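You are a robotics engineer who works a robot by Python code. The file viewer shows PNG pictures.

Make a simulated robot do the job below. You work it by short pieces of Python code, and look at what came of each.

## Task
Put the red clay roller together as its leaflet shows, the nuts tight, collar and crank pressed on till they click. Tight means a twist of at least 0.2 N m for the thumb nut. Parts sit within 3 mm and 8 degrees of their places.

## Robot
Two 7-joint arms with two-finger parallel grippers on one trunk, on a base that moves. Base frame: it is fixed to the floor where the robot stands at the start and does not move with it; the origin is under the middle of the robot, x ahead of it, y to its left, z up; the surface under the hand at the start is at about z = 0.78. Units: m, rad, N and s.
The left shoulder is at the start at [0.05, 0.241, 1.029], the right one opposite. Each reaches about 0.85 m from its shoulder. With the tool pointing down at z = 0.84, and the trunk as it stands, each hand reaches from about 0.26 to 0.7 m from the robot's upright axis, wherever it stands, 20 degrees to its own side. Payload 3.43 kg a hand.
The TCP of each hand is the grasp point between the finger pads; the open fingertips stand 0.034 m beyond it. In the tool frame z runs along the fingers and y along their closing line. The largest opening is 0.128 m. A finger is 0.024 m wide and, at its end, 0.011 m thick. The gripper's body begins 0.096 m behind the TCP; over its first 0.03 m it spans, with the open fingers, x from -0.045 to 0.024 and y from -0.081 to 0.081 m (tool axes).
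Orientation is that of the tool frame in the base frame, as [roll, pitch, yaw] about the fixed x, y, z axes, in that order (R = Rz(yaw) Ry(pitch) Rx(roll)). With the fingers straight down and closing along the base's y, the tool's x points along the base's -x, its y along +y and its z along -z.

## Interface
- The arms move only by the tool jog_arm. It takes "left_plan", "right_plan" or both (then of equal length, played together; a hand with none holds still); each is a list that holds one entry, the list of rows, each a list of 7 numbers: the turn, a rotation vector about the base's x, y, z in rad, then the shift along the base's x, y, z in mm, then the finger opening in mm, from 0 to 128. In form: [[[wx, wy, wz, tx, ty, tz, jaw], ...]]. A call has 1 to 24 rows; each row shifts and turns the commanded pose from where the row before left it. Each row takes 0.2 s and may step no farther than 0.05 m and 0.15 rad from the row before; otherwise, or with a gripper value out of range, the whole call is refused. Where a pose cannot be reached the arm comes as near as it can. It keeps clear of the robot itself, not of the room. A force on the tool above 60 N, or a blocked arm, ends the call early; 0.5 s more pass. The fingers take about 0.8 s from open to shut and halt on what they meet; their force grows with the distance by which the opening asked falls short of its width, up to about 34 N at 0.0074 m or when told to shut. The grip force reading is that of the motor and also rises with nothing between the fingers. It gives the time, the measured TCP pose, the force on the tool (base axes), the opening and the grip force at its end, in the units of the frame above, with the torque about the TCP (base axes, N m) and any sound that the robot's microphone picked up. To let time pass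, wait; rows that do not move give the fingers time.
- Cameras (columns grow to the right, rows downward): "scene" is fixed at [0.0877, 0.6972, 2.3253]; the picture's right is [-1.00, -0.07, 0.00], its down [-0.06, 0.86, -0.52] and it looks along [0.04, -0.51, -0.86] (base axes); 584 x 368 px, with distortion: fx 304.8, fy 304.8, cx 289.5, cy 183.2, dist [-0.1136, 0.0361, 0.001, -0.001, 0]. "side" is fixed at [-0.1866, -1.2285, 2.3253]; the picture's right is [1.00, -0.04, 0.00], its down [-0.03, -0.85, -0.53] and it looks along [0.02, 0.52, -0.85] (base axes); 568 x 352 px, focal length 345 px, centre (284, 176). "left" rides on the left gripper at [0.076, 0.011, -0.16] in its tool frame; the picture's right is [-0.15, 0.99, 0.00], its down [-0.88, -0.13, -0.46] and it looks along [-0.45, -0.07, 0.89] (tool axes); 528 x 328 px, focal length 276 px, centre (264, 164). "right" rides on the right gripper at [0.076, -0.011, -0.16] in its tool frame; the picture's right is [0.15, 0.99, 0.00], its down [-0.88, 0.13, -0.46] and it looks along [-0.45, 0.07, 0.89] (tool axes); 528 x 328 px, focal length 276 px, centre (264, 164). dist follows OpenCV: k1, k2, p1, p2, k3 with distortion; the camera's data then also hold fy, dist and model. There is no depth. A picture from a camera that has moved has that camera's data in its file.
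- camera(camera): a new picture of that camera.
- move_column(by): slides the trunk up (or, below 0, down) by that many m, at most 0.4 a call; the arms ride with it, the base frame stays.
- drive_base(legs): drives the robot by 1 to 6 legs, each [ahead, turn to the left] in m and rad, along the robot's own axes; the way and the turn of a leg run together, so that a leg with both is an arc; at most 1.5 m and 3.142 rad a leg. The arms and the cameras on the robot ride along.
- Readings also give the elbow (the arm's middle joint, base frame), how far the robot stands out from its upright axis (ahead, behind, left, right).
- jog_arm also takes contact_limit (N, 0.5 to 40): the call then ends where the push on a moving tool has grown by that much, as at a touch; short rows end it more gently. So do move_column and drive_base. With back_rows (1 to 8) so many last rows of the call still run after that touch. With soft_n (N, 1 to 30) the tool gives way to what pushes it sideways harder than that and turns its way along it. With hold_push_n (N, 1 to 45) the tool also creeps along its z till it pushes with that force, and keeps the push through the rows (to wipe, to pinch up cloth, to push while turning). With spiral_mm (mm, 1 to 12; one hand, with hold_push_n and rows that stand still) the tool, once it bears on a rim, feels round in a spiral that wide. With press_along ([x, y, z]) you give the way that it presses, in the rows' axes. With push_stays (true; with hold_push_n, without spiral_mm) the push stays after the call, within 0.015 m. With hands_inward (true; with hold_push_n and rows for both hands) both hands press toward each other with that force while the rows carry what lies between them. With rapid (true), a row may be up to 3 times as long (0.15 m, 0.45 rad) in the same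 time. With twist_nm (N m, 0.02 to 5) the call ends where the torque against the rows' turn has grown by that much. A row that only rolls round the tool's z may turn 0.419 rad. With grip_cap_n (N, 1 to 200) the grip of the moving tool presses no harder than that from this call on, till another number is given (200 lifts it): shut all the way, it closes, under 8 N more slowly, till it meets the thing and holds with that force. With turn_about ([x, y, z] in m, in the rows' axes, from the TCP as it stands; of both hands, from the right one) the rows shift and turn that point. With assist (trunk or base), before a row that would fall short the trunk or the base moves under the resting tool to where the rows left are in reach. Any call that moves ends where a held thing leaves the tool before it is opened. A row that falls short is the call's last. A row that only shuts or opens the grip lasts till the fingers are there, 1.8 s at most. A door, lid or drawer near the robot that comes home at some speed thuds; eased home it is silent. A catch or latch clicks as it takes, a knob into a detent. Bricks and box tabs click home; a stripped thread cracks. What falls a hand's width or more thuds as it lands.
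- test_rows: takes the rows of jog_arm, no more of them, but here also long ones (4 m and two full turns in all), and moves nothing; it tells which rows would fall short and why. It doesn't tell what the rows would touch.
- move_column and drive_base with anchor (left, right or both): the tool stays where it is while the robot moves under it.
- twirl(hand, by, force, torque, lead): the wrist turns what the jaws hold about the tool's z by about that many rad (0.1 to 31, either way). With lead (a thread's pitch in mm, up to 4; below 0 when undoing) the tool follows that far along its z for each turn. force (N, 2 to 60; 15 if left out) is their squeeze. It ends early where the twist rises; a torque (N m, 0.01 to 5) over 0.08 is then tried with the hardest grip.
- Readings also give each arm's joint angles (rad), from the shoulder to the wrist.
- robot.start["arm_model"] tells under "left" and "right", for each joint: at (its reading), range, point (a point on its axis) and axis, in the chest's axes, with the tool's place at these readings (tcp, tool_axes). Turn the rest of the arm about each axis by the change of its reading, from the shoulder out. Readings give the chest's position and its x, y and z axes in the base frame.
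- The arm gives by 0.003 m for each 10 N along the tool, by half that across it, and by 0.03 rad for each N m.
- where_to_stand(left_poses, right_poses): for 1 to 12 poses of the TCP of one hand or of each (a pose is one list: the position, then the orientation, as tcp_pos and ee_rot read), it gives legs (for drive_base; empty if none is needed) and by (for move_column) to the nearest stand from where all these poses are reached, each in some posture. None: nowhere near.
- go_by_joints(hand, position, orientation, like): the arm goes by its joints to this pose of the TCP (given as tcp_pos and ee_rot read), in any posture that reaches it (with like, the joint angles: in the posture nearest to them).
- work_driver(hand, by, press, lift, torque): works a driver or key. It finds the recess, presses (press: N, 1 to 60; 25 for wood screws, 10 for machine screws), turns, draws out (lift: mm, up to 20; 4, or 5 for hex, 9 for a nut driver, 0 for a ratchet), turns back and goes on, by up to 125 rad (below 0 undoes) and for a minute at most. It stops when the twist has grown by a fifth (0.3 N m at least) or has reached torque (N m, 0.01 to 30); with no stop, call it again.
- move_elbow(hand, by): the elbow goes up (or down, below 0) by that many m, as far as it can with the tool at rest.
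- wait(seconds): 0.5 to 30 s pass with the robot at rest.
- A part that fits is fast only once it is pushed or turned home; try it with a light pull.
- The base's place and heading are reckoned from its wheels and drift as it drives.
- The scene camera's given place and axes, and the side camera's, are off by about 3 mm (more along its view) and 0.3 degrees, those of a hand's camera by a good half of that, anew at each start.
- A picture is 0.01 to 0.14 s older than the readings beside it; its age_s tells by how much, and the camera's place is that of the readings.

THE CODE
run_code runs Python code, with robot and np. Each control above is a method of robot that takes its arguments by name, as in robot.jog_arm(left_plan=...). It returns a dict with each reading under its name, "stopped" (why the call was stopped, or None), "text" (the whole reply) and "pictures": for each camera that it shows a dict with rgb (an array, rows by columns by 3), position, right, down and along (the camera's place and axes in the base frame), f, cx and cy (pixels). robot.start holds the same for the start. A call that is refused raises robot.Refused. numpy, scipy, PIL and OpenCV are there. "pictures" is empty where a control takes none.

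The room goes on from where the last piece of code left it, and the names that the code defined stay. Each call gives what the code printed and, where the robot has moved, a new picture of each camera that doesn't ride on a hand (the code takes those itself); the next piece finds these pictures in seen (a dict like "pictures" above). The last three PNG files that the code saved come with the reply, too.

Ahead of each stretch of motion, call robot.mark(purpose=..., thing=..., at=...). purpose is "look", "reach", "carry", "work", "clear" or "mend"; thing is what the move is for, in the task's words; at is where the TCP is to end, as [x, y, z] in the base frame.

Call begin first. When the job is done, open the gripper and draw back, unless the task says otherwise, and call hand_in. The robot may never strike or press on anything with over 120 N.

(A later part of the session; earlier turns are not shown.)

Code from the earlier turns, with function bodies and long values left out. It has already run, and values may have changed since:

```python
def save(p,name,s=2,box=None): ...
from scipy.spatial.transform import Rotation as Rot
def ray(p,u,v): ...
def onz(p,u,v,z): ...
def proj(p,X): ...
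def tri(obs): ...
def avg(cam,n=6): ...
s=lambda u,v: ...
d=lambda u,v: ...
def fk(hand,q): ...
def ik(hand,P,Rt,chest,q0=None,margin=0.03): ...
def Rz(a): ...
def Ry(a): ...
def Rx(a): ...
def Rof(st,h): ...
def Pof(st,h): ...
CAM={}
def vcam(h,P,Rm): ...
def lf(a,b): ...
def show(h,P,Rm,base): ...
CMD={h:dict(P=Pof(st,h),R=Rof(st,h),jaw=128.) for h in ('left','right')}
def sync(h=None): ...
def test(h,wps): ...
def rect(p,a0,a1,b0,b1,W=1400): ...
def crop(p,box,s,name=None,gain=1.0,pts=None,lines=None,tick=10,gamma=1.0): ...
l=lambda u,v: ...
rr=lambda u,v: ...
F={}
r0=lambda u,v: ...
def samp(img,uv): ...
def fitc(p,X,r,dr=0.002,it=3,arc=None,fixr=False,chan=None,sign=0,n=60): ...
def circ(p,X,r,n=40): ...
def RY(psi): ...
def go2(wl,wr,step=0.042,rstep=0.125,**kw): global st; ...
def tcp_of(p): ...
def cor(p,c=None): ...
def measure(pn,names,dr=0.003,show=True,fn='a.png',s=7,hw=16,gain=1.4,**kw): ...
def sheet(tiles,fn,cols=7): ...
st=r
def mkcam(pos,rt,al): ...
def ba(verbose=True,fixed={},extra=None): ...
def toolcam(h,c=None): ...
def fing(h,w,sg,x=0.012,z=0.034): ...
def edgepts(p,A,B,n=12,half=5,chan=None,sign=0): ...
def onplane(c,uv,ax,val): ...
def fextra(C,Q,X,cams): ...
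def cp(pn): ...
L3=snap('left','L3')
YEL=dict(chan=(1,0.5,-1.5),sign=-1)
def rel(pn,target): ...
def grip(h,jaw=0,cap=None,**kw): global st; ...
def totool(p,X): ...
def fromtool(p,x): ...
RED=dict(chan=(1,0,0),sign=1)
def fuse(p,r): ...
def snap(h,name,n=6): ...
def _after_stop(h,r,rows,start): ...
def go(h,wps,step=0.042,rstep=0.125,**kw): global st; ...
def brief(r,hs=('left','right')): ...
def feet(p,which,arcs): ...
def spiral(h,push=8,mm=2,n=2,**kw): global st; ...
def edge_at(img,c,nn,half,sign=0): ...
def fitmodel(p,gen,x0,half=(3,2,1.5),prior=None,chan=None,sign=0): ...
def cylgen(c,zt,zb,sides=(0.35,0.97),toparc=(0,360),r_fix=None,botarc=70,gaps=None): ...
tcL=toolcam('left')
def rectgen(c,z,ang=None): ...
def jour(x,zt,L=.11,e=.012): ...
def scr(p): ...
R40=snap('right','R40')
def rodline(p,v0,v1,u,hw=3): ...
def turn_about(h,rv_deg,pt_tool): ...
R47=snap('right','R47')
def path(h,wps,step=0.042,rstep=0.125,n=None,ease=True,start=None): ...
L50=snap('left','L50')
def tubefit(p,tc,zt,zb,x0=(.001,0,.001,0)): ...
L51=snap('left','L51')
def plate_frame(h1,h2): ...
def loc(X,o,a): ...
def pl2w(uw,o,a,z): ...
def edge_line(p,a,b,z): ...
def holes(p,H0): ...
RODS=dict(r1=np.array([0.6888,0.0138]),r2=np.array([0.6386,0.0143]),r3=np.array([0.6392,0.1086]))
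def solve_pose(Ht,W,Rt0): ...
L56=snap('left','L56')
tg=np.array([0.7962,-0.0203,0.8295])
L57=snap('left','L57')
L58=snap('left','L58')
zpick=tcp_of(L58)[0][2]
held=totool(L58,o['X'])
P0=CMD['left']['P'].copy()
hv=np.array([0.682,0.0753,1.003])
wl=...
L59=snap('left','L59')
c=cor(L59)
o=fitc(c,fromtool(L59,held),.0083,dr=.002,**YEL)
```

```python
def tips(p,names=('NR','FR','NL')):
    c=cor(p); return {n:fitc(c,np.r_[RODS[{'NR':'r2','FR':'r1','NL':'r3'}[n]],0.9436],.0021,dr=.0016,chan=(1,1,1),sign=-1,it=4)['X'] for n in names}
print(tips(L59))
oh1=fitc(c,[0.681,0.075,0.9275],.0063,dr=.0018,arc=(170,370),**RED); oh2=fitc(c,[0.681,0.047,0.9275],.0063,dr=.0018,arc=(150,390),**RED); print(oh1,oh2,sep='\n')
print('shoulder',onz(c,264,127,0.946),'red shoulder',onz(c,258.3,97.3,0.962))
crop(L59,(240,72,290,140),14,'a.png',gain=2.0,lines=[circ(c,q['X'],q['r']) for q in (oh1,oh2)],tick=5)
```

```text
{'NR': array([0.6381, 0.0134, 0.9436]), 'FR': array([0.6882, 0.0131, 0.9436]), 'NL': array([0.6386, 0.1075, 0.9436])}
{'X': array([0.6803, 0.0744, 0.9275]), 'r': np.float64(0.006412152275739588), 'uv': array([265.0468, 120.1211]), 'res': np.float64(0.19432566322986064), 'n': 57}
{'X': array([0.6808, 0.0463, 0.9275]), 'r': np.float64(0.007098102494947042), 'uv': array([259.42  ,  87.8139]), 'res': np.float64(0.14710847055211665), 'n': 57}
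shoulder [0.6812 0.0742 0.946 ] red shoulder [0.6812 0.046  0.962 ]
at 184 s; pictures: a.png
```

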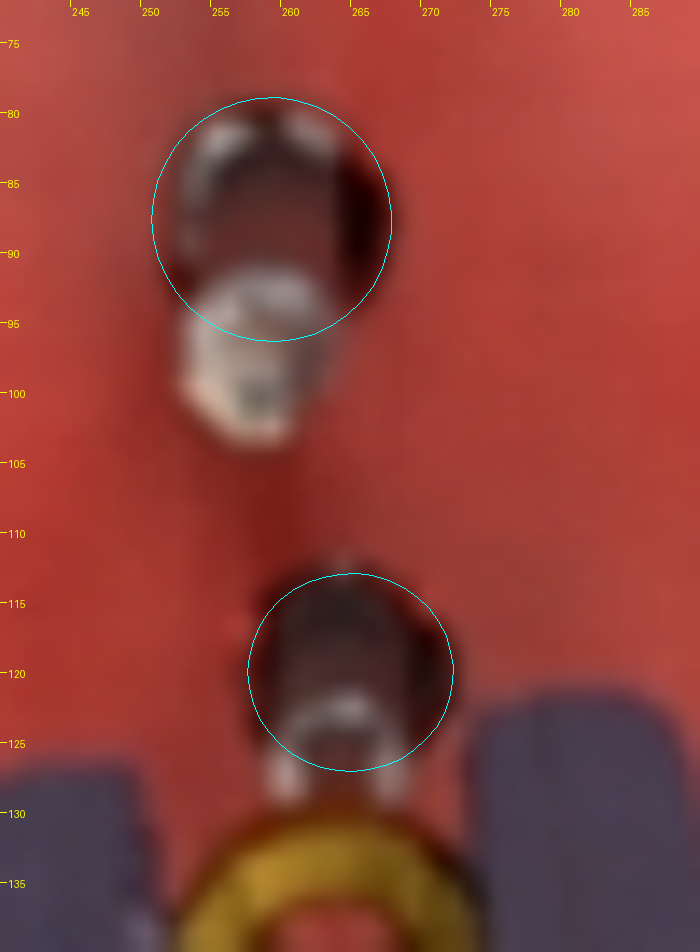

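```python
P0=CMD['left']['P']+[-0.0011,-0.0017,0]
r=go('left',[(P0+[0,0,-.003],None,0,1),(P0+[0,0,-.012],None,0,3),(P0+[0,0,-.042],None,0,16)],contact_limit=2.5)
L60=snap('left','L60'); c=cor(L60); print(tcp_of(L60)[0])
o=fitc(c,fromtool(L60,held),.0083,dr=.002,**YEL); print(totool(L60,o['X']),o['X']); print(tips(L60))
crop(L60,(225,70,315,185),8,'a.png',gain=1.6,lines=[circ(c,o['X'],o['r'])])
```

```text
t 186.2 stopped: stopped in row 8 (left hand): the force on the tool changed by as much as was asked; the commanded pose now lies on the row's line, as far along as the tool got
  left P [0.6803, 0.074, 0.9867] rpy [3.139, -0.003, -1.569] F [-0.9, -0.1, 0.3] T [0.01, 0.01, 0.02] w 0.0157 g 33.5
  > left joints allow a turn about the tool's z of: [2.967, -3.84]
  err mm [-0.6  0.4  0. ] deg [-0.17  0.15  0.1 ]
[0.6797 0.0741 0.9866]
[-0.0003 -0.0001  0.029 ] [0.6797 0.0744 0.9576]
{'NR': array([0.6383, 0.0145, 0.9436]), 'FR': array([0.6883, 0.0142, 0.9436]), 'NL': array([0.6388, 0.1085, 0.9436])}
at 186 s; pictures: scene, side, a.png
```

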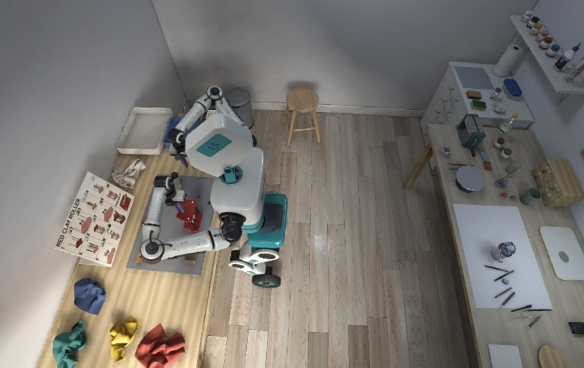

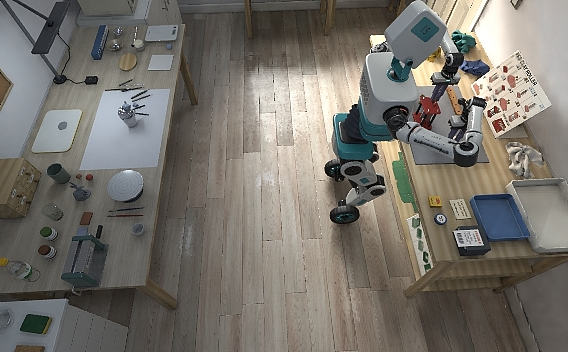

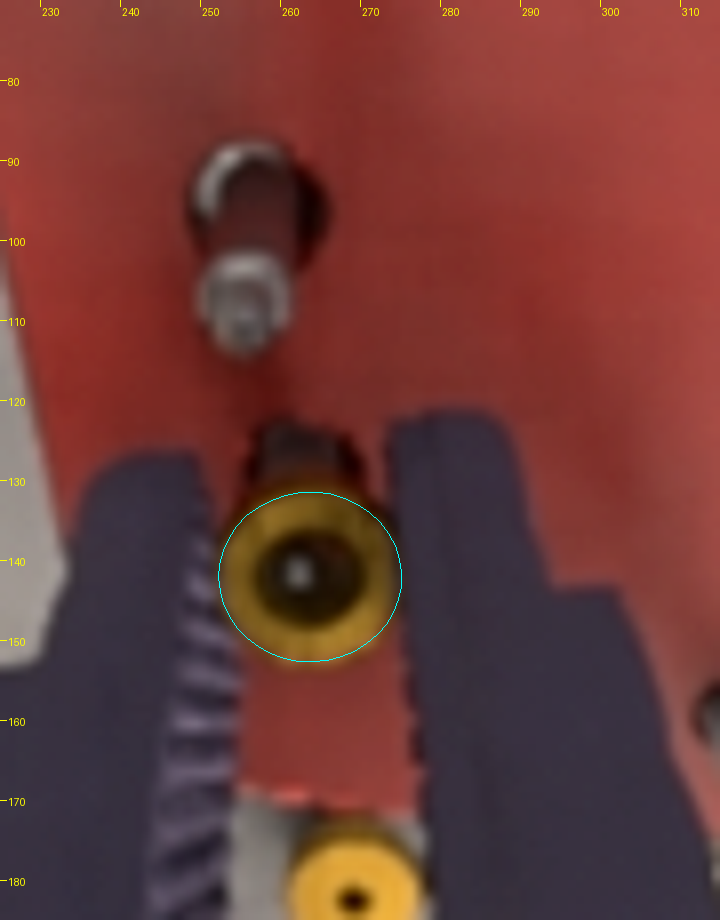

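```python
P0=CMD['left']['P']+[0.0011,0.0008,0.0003]
r=go('left',[(P0,None,0,1),(P0+[0,0,-.027],None,0,14)],contact_limit=2.5)
L61=snap('left','L61'); c=cor(L61); print(tcp_of(L61)[0])
o=fitc(c,fromtool(L61,held),.0083,dr=.002,**YEL); print(totool(L61,o['X']),o['X']); print(tips(L61))
crop(L61,(225,70,315,185),8,'a.png',gain=1.6,lines=[circ(c,o['X'],o['r'])])
```

```text
t 189.6 stopped: stopped in row 15 (left hand): the force on the tool changed by as much as was asked; the commanded pose now lies on the row's line, as far along as the tool got
  left P [0.6814, 0.0766, 0.9641] rpy [3.139, -0.003, -1.569] F [0.7, 1.2, 0.3] T [0.04, 0.04, 0.0] w 0.0157 g 33.9
  > left joints allow a turn about the tool's z of: [2.967, -3.665]
  err mm [-0.6  2.2  0. ] deg [-0.17  0.15  0.1 ]
[0.6817 0.0759 0.9645]
[-0.0003 -0.0001  0.029 ] [0.6818 0.0761 0.9355]
{'NR': array([0.6393, 0.0146, 0.9436]), 'FR': array([0.689 , 0.0143, 0.9436]), 'NL': array([0.6399, 0.1082, 0.9436])}
at 190 s; pictures: scene, side, a.png
```

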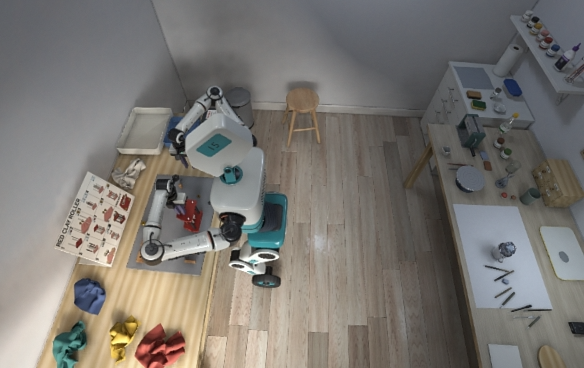

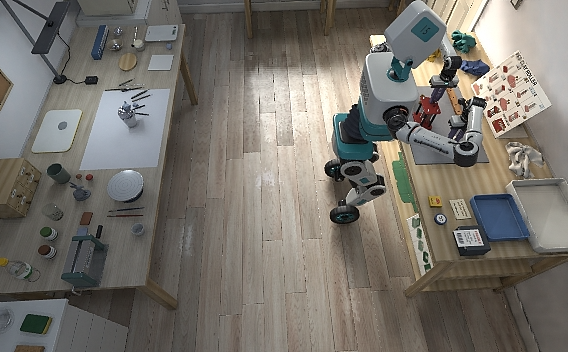

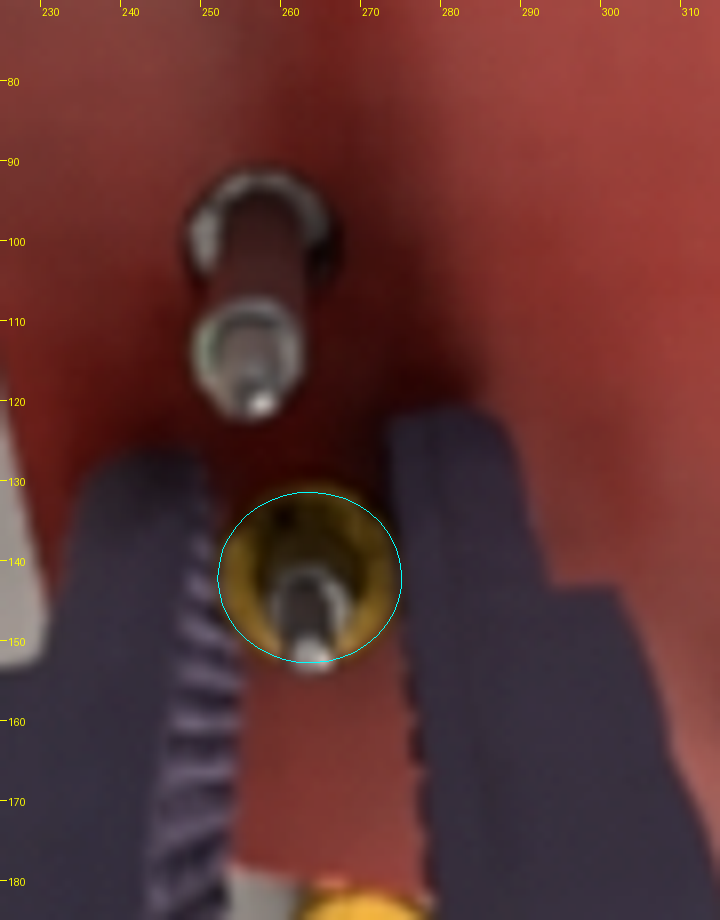

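```python
robot.mark(purpose="clear",thing="upper bush",at=[0.682,0.076,1.01])
r=grip('left',25)
L62=snap('left','L62'); c=cor(L62); print(tcp_of(L62)[0]); print(tips(L62))
o2=fitc(c,o['X'],.0083,dr=.002,**YEL); print(o['uv'],o2['uv'],o['r'],o2['r'])
ims=[crop(p,(235,100,295,175),10,gain=2.0) for p in (L61,L62)]
sheet([np.array(i) for i in ims],'a.png',2)
```

```text
t 190.4 stopped: None
  left P [0.6819, 0.0742, 0.9648] rpy [3.139, -0.003, -1.569] F [0.02, 0.31, -0.2] T [0.03, 0.01, 0.05] w 0.0249 g 0.1
  > left joints allow a turn about the tool's z of: [2.967, -3.665]
[0.6821 0.0744 0.9647]
{'NR': array([0.6394, 0.0142, 0.9436]), 'FR': array([0.6893, 0.0139, 0.9436]), 'NL': array([0.6392, 0.1077, 0.9436])}
[263.7399 142.3782] [263.9399 141.5701] 0.008367807893838997 0.008229810048974147
at 190 s; pictures: scene, side, a.png
```

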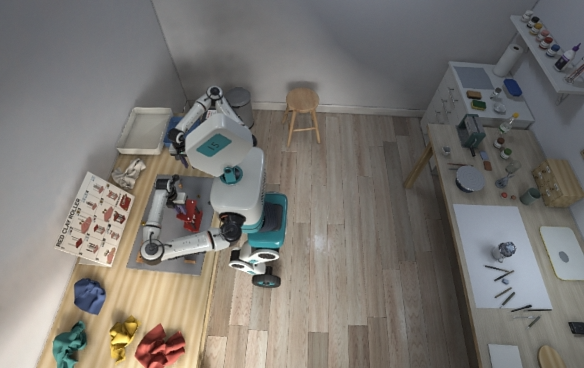

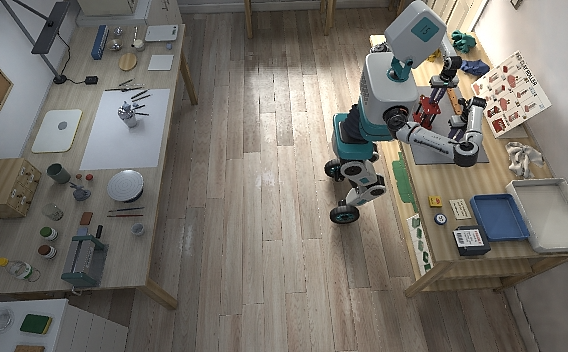

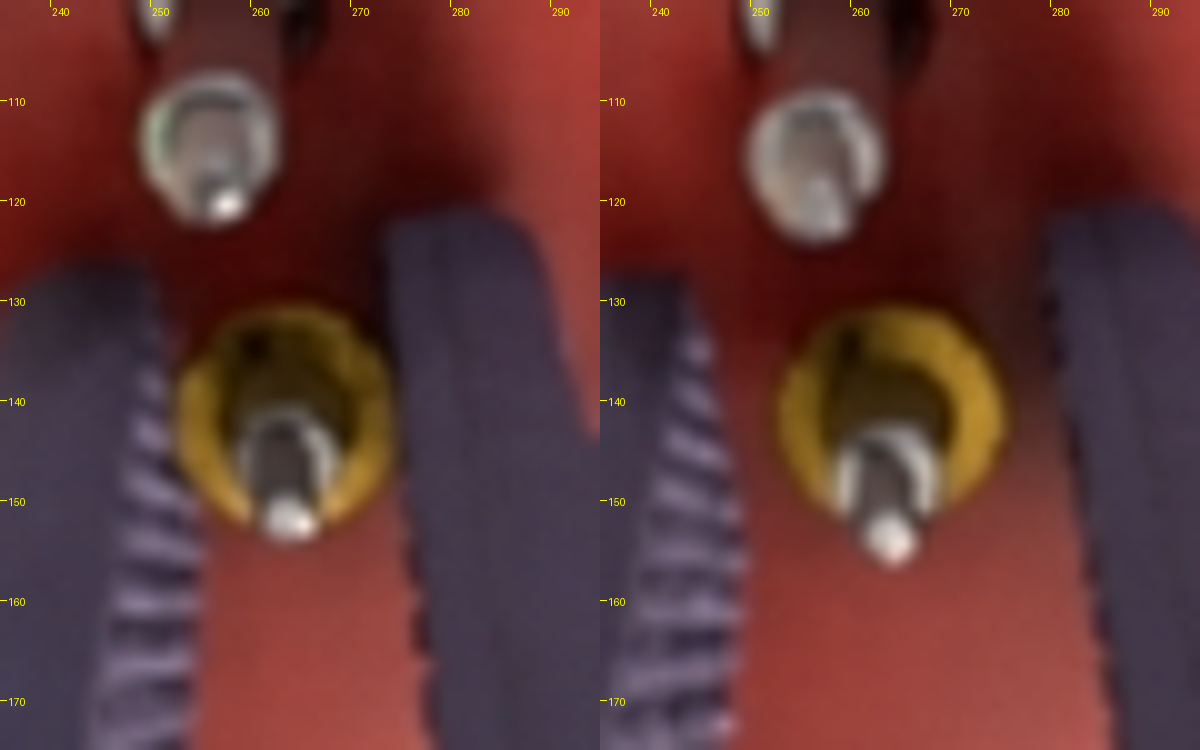

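```python
P0=CMD['left']['P'].copy()
tg=np.array([0.6648,-0.0928,0.829])
wl=[(P0+[0,0,.03],None,27,1),(P0+[0.002,.02,.052],RY(86),32,1),([0.70,0.2,1.01],RY(50),40,5),([0.722,0.29,0.95],RY(10),42,5)]
wr=[(None,None,30,4),([0.668,-0.103,0.91],None,30,4),(tg+[0,0,.05],None,28,1),(tg+[0,0,.018],None,27,1),(tg+[0,0,.004],None,27,1),(tg,None,27,1)]
crop(L3,(112,105,160,148),20,'b.png',gain=1.4,tick=5)
print('right camera at',tg+RY(-90)@CAM['right']['position'])
```

```text
right camera at [ 0.6536 -0.0173  0.989 ]
at 190 s; pictures: b.png
```

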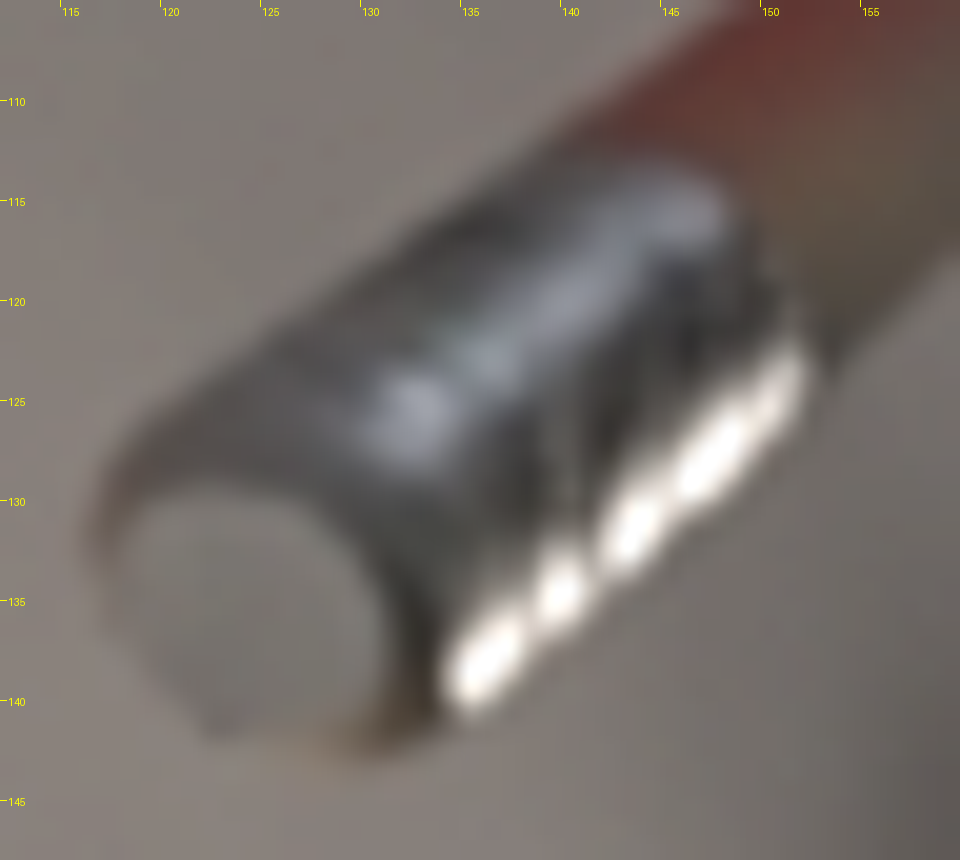

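```python
robot.mark(purpose="reach",thing="last bush",at=list(tg))
r=go2(wl,wr)
R63=snap('right','R63');L63=snap('left','L63'); c=cor(R63); print(tcp_of(R63)[0])
o=fitc(c,F['bushA'],.0083,dr=.003,fixr=True,**YEL); print(o,totool(R63,o['X']))
crop(R63,(225,105,305,180),9,'a.png',gain=1.6,lines=[circ(c,o['X'],o['r'])]); save(L63,'l.png',2.5)
```

```text
t 193.3 stopped: None
  left P [0.7212, 0.2901, 0.9489] rpy [3.138, -0.001, -2.971] F [0.5, 0.4, -0.2] T [0.01, 0.01, 0.02] w 0.0412 g 0.0
  right P [0.6645, -0.0927, 0.8299] rpy [3.141, 0.005, 1.577] F [-0.5, 0.3, -0.5] T [-0.01, 0.0, 0.01] w 0.0265 g 0.1
  > left joints allow a turn about the tool's z of: [0.873, -5.061]
  > right joints allow a turn about the tool's z of: [2.967, -2.967]
  err left [-0.8  0.1 -1.1] deg [ 0.19  0.09 -0.23]
  err right [-0.3  0.1  0.9] deg [-0.29 -0.03  0.36]
[ 0.664  -0.0926  0.8302]
{'X': array([ 0.6651, -0.093 ,  0.7991]), 'r': 0.0083, 'uv': array([264.4538, 140.0524]), 'res': np.float64(0.23601062540134193), 'n': 60} [-0.0003  0.0011  0.0311]
at 193 s; pictures: scene, side, a.png, l.png
```

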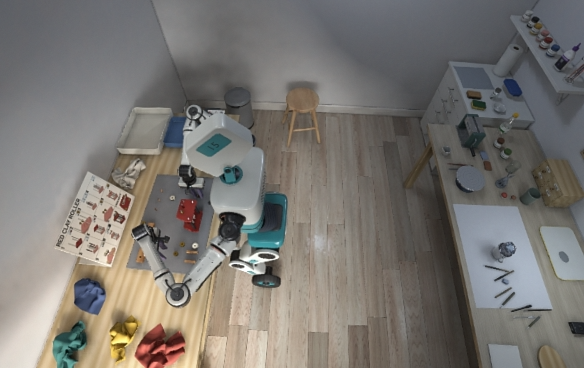

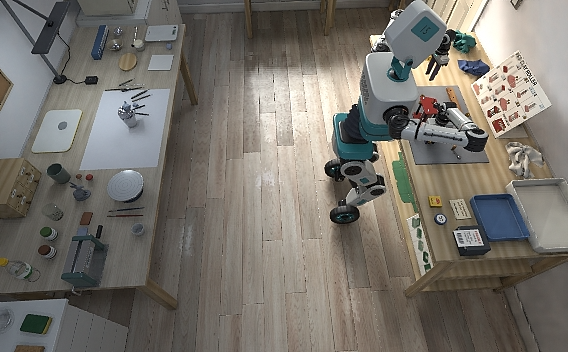

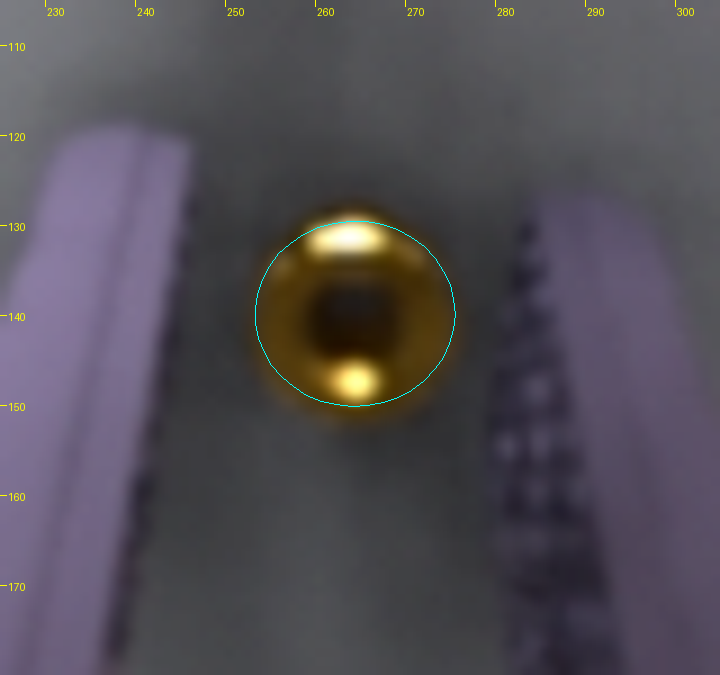

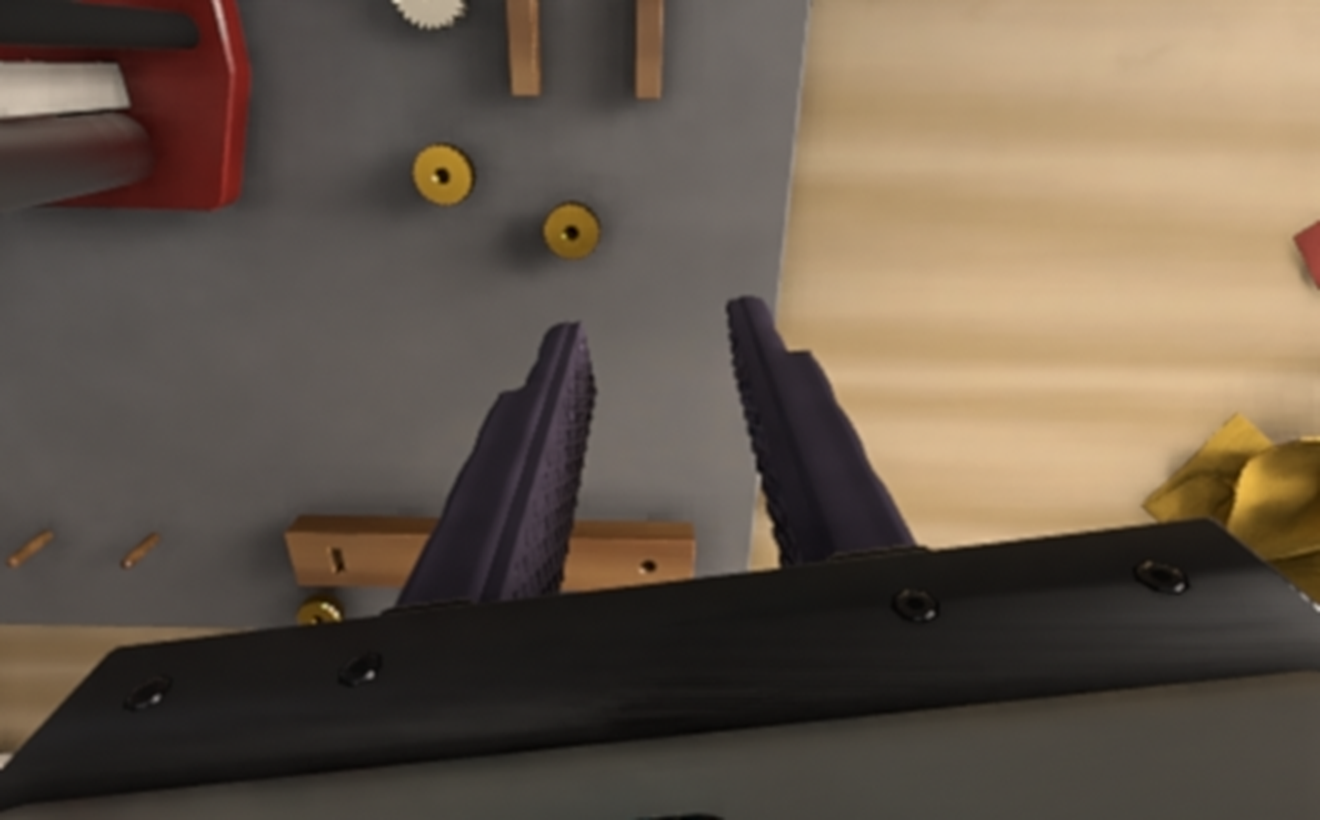

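```python
P0=CMD['right']['P']+[0.001,0,-0.0015]
Rfix=Rot.from_rotvec(np.radians([0.25,0,-0.3])).as_matrix()
r=go('right',[(P0,Rfix@CMD['right']['R'],22,1)]); CMD['right']['R']=RY(-90)
r=grip('right',0)
R64=snap('right','R64'); zpick=tcp_of(R64)[0][2]; o=fitc(cor(R64),o['X'],.0083,dr=.002,fixr=True,**YEL); held=totool(R64,o['X']); print(held,zpick)
hv=np.array([0.6812,0.0468,1.019])
robot.mark(purpose="carry",thing="last bush",at=[0.681,0.047,0.964])
wr=[(P0+[0,0.0,.02],None,0,1),(P0+[0.002,0.004,.064],None,0,1),([0.669,-0.08,0.938],None,0,1),([0.672,-0.065,0.98],None,0,1),([0.675,-0.04,1.014],None,0,1),([0.678,-0.005,1.031],None,0,1),([0.68,0.03,1.031],None,0,1),(hv+[0,-.002,.005],None,0,1),(hv,None,0,1)]
test('right',wr+[([0.681,0.047,0.964],None,None)])
r=go('right',wr)
R65=snap('right','R65'); c=cor(R65); print(tcp_of(R65)[0])
o=fitc(c,fromtool(R65,held),.0083,dr=.002,fixr=True,**YEL); print(totool(R65,o['X']),o['X'])
crop(R65,(195,50,325,185),8,'a.png',gain=1.4,lines=[circ(c,o['X'],o['r'])])
```

```text
t 194.1 stopped: None
  right P [0.666, -0.0932, 0.8286] rpy [3.14, -0.006, 1.575] F [0.2, 0.1, 0.3] T [-0.03, 0.01, -0.01] w 0.0217 g 0.1
  > right joints allow a turn about the tool's z of: [2.967, -2.967]
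  err mm [ 0.2 -0.4  1.1] deg [ 0.09 -0.09  0.54]
t 194.7 stopped: None
  right P [0.666, -0.0931, 0.8285] rpy [3.14, -0.006, 1.575] F [-0.11, 0.21, -0.05] T [-0.01, 0.0, 0.03] w 0.0156 g 34.0
  > right joints allow a turn about the tool's z of: [2.967, -2.967]
[-0.0005 -0.0001  0.0287] 0.8278197232306475
every row is in reach
t 196.9 stopped: None
  right P [0.6786, 0.0469, 1.0198] rpy [3.14, -0.006, 1.575] F [0.3, 0.1, 0.0] T [0.0, 0.02, 0.05] w 0.0156 g 33.9
  > right joints allow a turn about the tool's z of: [3.84, -2.967]
  err mm [-2.6  0.1  0.8] deg [ 0.34 -0.09  0.24]
[0.6782 0.0474 1.0195]
[0.0005 0.0004 0.0287] [0.6786 0.048  0.9907]
at 197 s; pictures: scene, side, a.png
```

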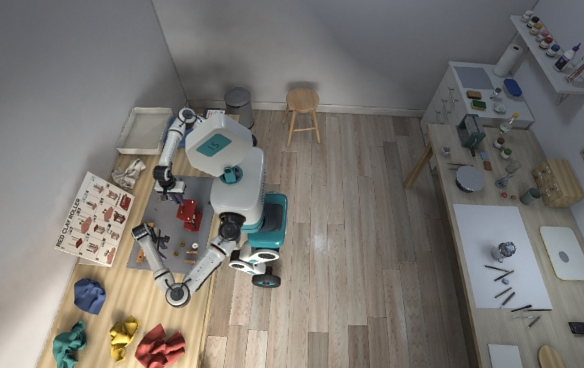

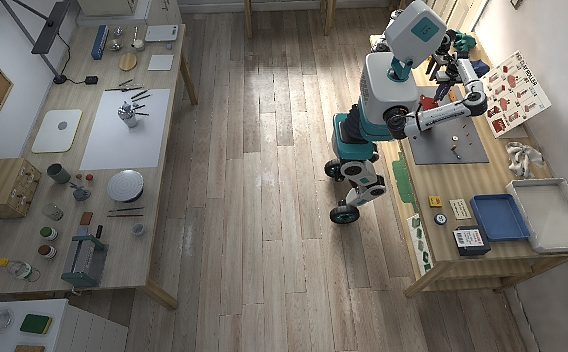

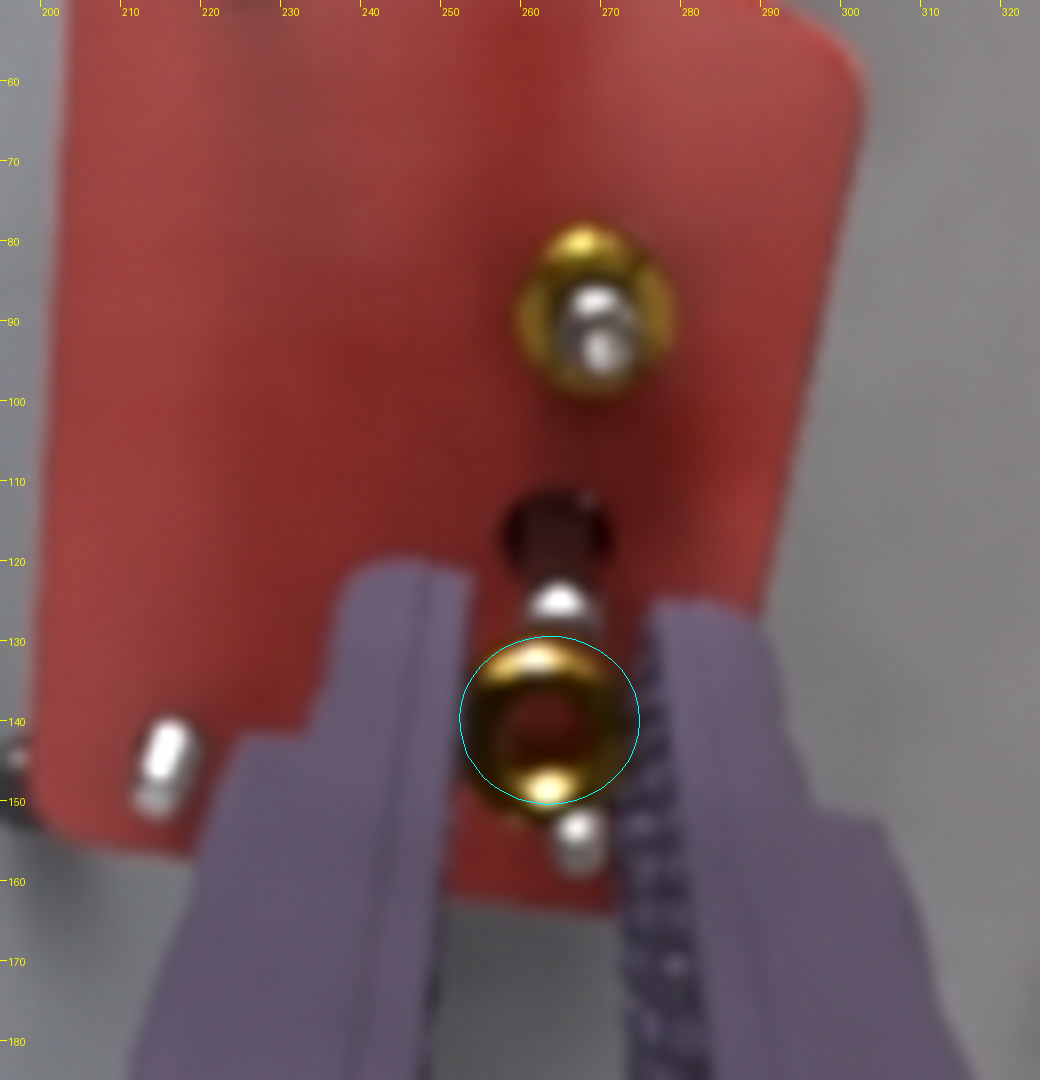

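```python
oh=fitc(c,[0.680,0.047,0.9275],.0063,dr=.002,arc=(-20,200),**RED); print(oh)
ob=fitc(c,[0.680,0.075,0.933],.0083,dr=.002,**YEL); print(ob)
print('held',onz(c,263,142.4,fromtool(R65,held)[2]),'shoulder',onz(c,265.2,128.5,0.962),'FR',onz(c,267.4,156.7,.9436),'NR',onz(c,214.3,149.8,.9436),'plain tip',onz(c,270.2,93.8,.9548))
print('bush3',tri([(c,*ob['uv']),(cor(L62),*o2['uv'])]),'plain tip',tri([(c,270.2,93.8),(cor(L62),264.1,154)]))
```

```text
{'X': array([0.6798, 0.0456, 0.9275]), 'r': np.float64(0.006677850667196238), 'uv': array([264.5728, 117.8695]), 'res': np.float64(0.0905539250437782), 'n': 57}
{'X': array([0.6799, 0.0733, 0.933 ]), 'r': np.float64(0.008752022475061736), 'uv': array([269.4486,  89.7977]), 'res': np.float64(0.10476346821635397), 'n': 58}
held [0.6784 0.0462 0.9907] shoulder [0.68   0.0472 0.962 ] FR [0.6873 0.0133 0.9436] NR [0.637  0.013  0.9436] plain tip [0.68   0.0746 0.9548]
bush3 (array([0.6808, 0.0739, 0.9361]), [array([1.2, 0.2]), array([ 1.4, -0.2])]) plain tip (array([0.6809, 0.0748, 0.9558]), [array([1.2, 0.2]), array([ 1.5, -0.2])])
at 197 s; pictures: none, as the robot has not moved
```

```python
P0=CMD['right']['P']+[0.0013,0.0,0]
r=go('right',[(P0+[0,0,-.003],None,0,1),(P0+[0,0,-.012],None,0,3),(P0+[0,0,-.022],None,0,5),(P0+[0,0,-.044],None,0,5),(P0+[0,0,-.06],None,0,8)],contact_limit=2.5)
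R66=snap('right','R66'); c=cor(R66); print(tcp_of(R66)[0])
crop(R66,(215,70,305,185),8,'a.png',gain=1.6)
```

```text
t 201.7 stopped: stopped in row 21 (right hand): the force on the tool changed by as much as was asked; the commanded pose now lies on the row's line, as far along as the tool got
  right P [0.6812, 0.0477, 0.9644] rpy [3.14, -0.006, 1.575] F [-0.5, -0.7, 0.7] T [-0.01, 0.02, 0.01] w 0.0156 g 34.0
  > right joints allow a turn about the tool's z of: [3.665, -2.967]
  err mm [-1.3  0.9  0. ] deg [ 0.34 -0.09  0.24]
[0.6809 0.0474 0.965 ]
at 202 s; pictures: scene, side, a.png
```

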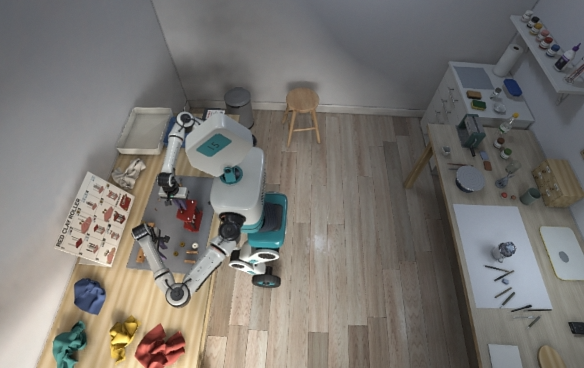

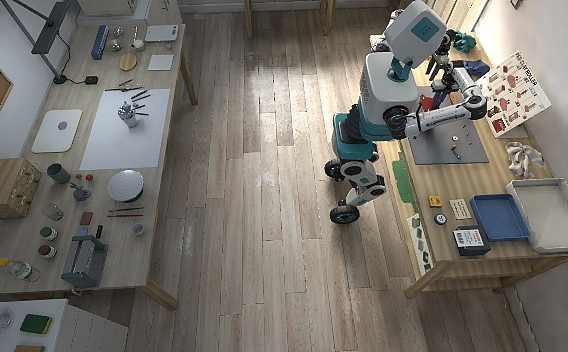

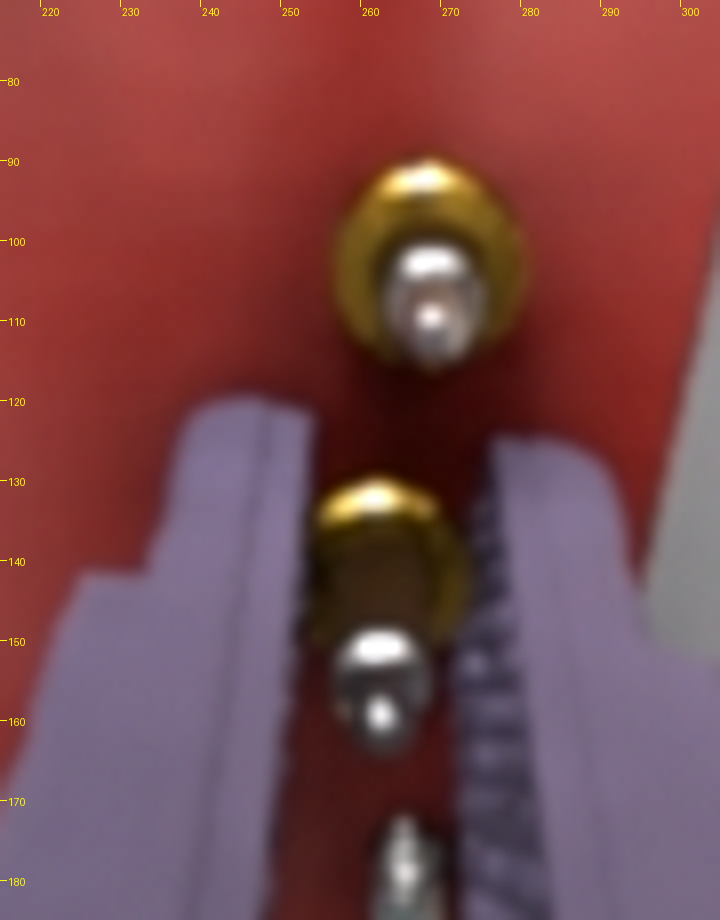

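```python
robot.mark(purpose="clear",thing="last bush",at=[0.681,0.047,1.02])
r=grip('right',25)
R67=snap('right','R67'); c=cor(R67); print(tcp_of(R67)[0])
ims=[crop(p,(240,82,295,190),9,gain=2.0) for p in (R66,R67)]
sheet([np.array(i) for i in ims],'a.png',2)
```

```text
t 202.4 stopped: None
  right P [0.6814, 0.0474, 0.9656] rpy [3.14, -0.004, 1.575] F [0.17, -0.07, 0.5] T [-0.01, 0.03, 0.02] w 0.0246 g 0.2
  > right joints allow a turn about the tool's z of: [3.665, -2.967]
[0.6807 0.0473 0.9652]
at 202 s; pictures: scene, side, a.png
```

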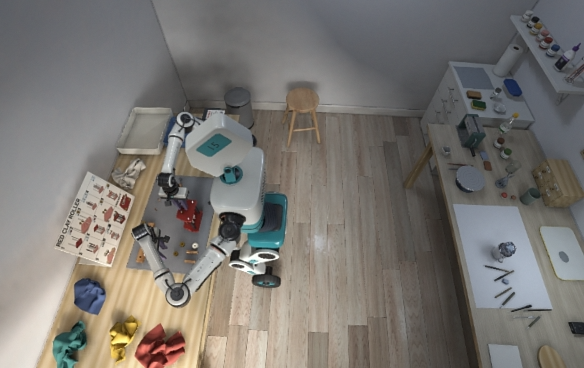

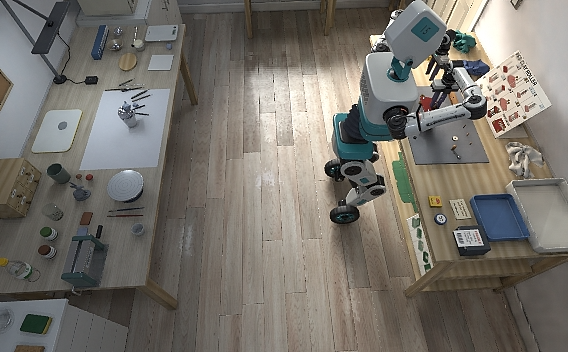

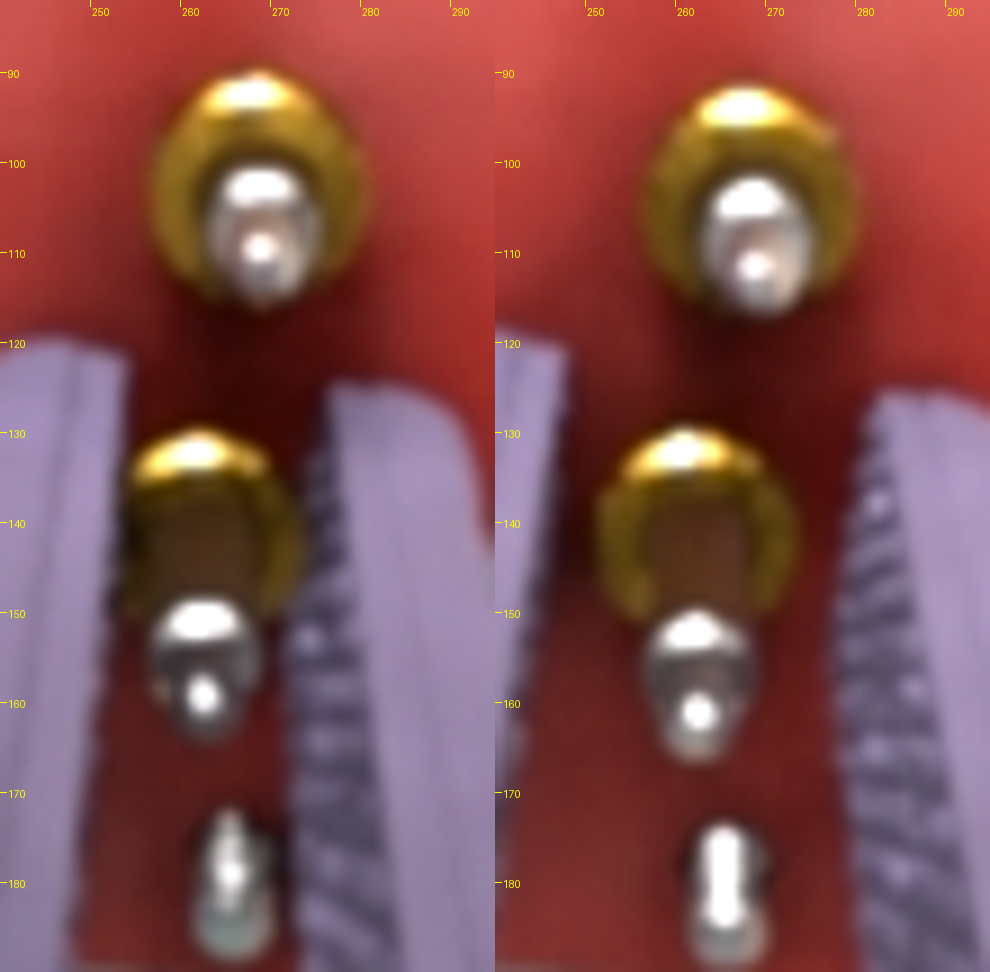

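```python
P0=CMD['right']['P'].copy()
tg=np.array([0.6918,0.2,0.829])
wr=[(P0+[0,0,.03],None,27,1),(P0+[0.004,-.002,.06],None,32,1),(P0+[0.03,-.035,.066],None,36,1),([0.82,-0.22,0.97],None,42,6)]
wl=[(None,None,42,2),([0.697,0.212,0.90],RY(45),40,5),(tg+[0,0,.04],RY(50),38,1),(tg+[0,0,.015],None,36,1),(tg+[0,0,.003],None,36,1),(tg,None,36,1)]
robot.mark(purpose="reach",thing="thumb nut",at=list(tg))
r=go2(wl,wr)
L68=snap('left','L68');R68=snap('right','R68'); c=cor(L68); print(tcp_of(L68)[0])
o=fitc(c,F['nut1'],.0118,dr=.003,**YEL); print(o,totool(L68,o['X']))
crop(L68,(225,105,305,180),9,'a.png',gain=1.6,lines=[circ(c,o['X'],o['r'])])
```

```text
t 205.2 stopped: None
  left P [0.6915, 0.2008, 0.8281] rpy [3.138, -0.002, -2.271] F [0.1, 0.2, 0.3] T [0.03, 0.01, -0.02] w 0.0361 g 0.0
  right P [0.8179, -0.2192, 0.9706] rpy [3.139, -0.002, 1.568] F [-0.5, -0.2, -0.5] T [0.01, -0.02, -0.01] w 0.0416 g 0.1
  > left joints allow a turn about the tool's z of: [1.92, -4.014]
  > right joints allow a turn about the tool's z of: [3.84, -2.269]
  err left [-0.3  0.8 -0.9] deg [ 0.04  0.23 -0.12]
  err right [-2.1  0.8  0.6] deg [ 0.11 -0.15 -0.16]
[0.6926 0.2011 0.8278]
{'X': array([0.6906, 0.1998, 0.801 ]), 'r': np.float64(0.011947294834688517), 'uv': array([264.1205, 140.0981]), 'res': np.float64(0.10693543186707863), 'n': 59} [0.0023 0.0006 0.0268]
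at 205 s; pictures: scene, side, a.png
```

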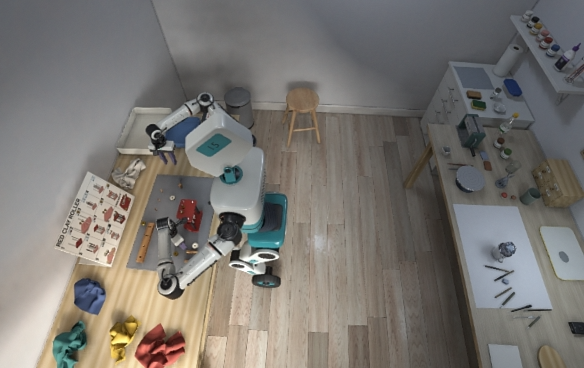

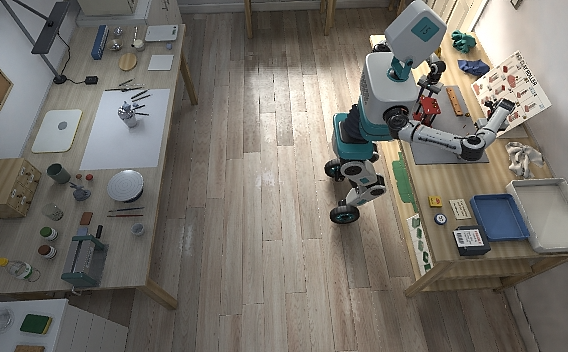

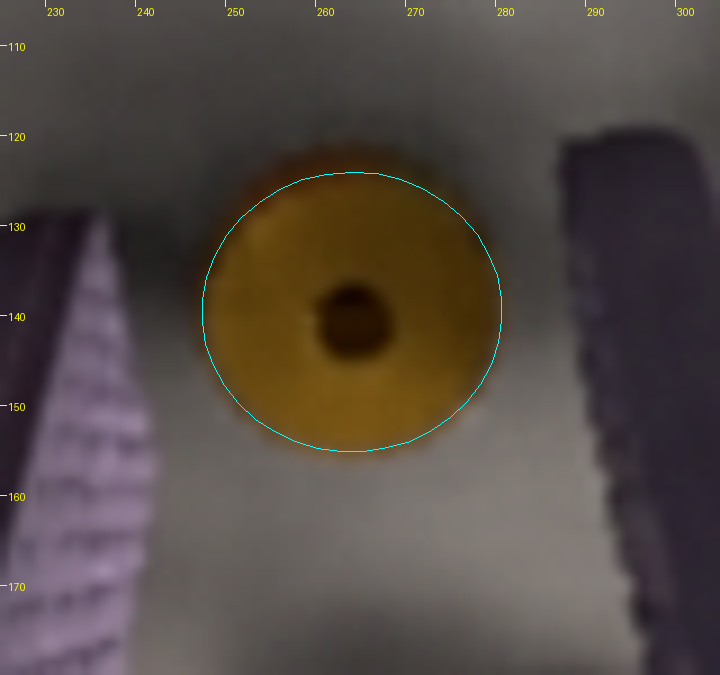

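```python
P0=CMD['left']['P']+CMD['left']['R']@np.array([0.002,0.0006,0])
r=go('left',[(P0,None,31,1)])
L69=snap('left','L69'); c=cor(L69)
def nutfit(p,x0,zt):
    c=cor(p); X=fromtool(p,[x0[0],x0[1],zt])
    o=fitc(c,X,.0119,dr=.0025,**YEL); oh=fitc(c,o['X'],.003,dr=.0013,chan=(1,1,0),sign=1)
    return totool(p,o['X']),totool(p,oh['X']),o,oh
zt=tcp_of(L69)[0][2]-0.801
a,b,o,oh=nutfit(L69,[0,0],zt); print(a*1000,b*1000,o['r'],oh['r'])
if abs(a[0]+b[0])/2<0.0009:
    r=grip('left',0); L70=snap('left','L70'); zpick=tcp_of(L70)[0][2]; a,b,o,oh=nutfit(L70,[0,0],zt); print(a*1000,b*1000,zpick)
```

```text
t 206.1 stopped: None
  left P [0.6902, 0.1995, 0.8282] rpy [3.137, -0.003, -2.272] F [0.3, 0.4, -0.7] T [0.03, 0.02, -0.03] w 0.0313 g 0.0
  > left joints allow a turn about the tool's z of: [1.92, -4.014]
  err mm [ 0.1  0.6 -0.8] deg [ 0.04  0.31 -0.18]
[ 0.7979 -0.1668 27.0123] [-0.0354 -0.1338 27.0098] 0.011984952646484156 0.0032412243183396416
t 206.9 stopped: None
  left P [0.6902, 0.1996, 0.8281] rpy [3.137, -0.003, -2.272] F [0.29, -0.15, 0.22] T [0.02, -0.04, 0.02] w 0.0235 g 34.3
  > left joints allow a turn about the tool's z of: [1.92, -4.014]
[ 0.848   0.2217 27.0141] [ 0.0067  0.2317 27.0115] 0.827959017289729
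at 207 s; pictures: scene, side
```

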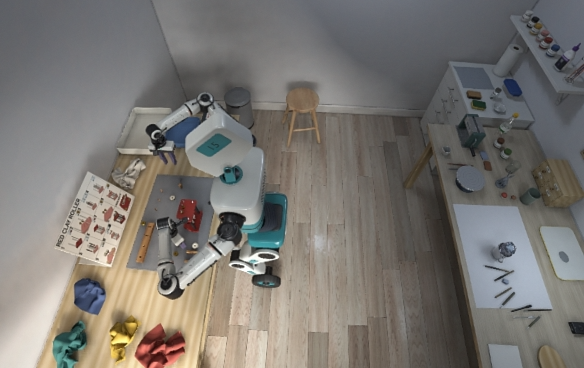

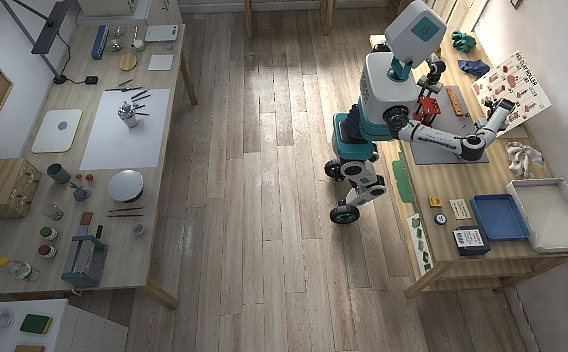

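```python
nut_t=np.array([0.0003,0.0001,0.027])
hv=np.array([0.6395,0.1082,0.991])
robot.mark(purpose="carry",thing="thumb nut",at=[0.639,0.108,0.983])
wl=[(P0+[0,0,.02],None,0,1),(P0+[-.002,-.002,.064],RY(55),0,1),([0.683,0.19,0.935],RY(62),0,1),([0.673,0.172,0.972],RY(69),0,1),([0.66,0.147,0.997],RY(76),0,1),([0.648,0.123,1.004],RY(83),0,1),(hv+[.001,.003,.006],RY(89),0,1),(hv,RY(90),0,1)]
r=go('left',wl)
L71=snap('left','L71'); c=cor(L71); print(tcp_of(L71)[0])
a,b,o,oh=nutfit(L71,[0,0],zt); print(a*1000,b*1000)
crop(L71,(160,0,330,185),6,'a.png',gain=1.4)
```

```text
t 209.0 stopped: None
  left P [0.6398, 0.1095, 0.9908] rpy [3.132, 0.0, -1.573] F [0.7, -0.1, -0.5] T [0.0, 0.02, 0.01] w 0.0235 g 34.1
  > left joints allow a turn about the tool's z of: [2.967, -3.665]
  err mm [ 0.3  1.3 -0.2] deg [ 0.    0.55 -0.13]
[0.6406 0.1095 0.99  ]
[ 0.352   0.0603 27.0107] [ 0.1143  0.1087 27.0114]
at 209 s; pictures: scene, side, a.png
```

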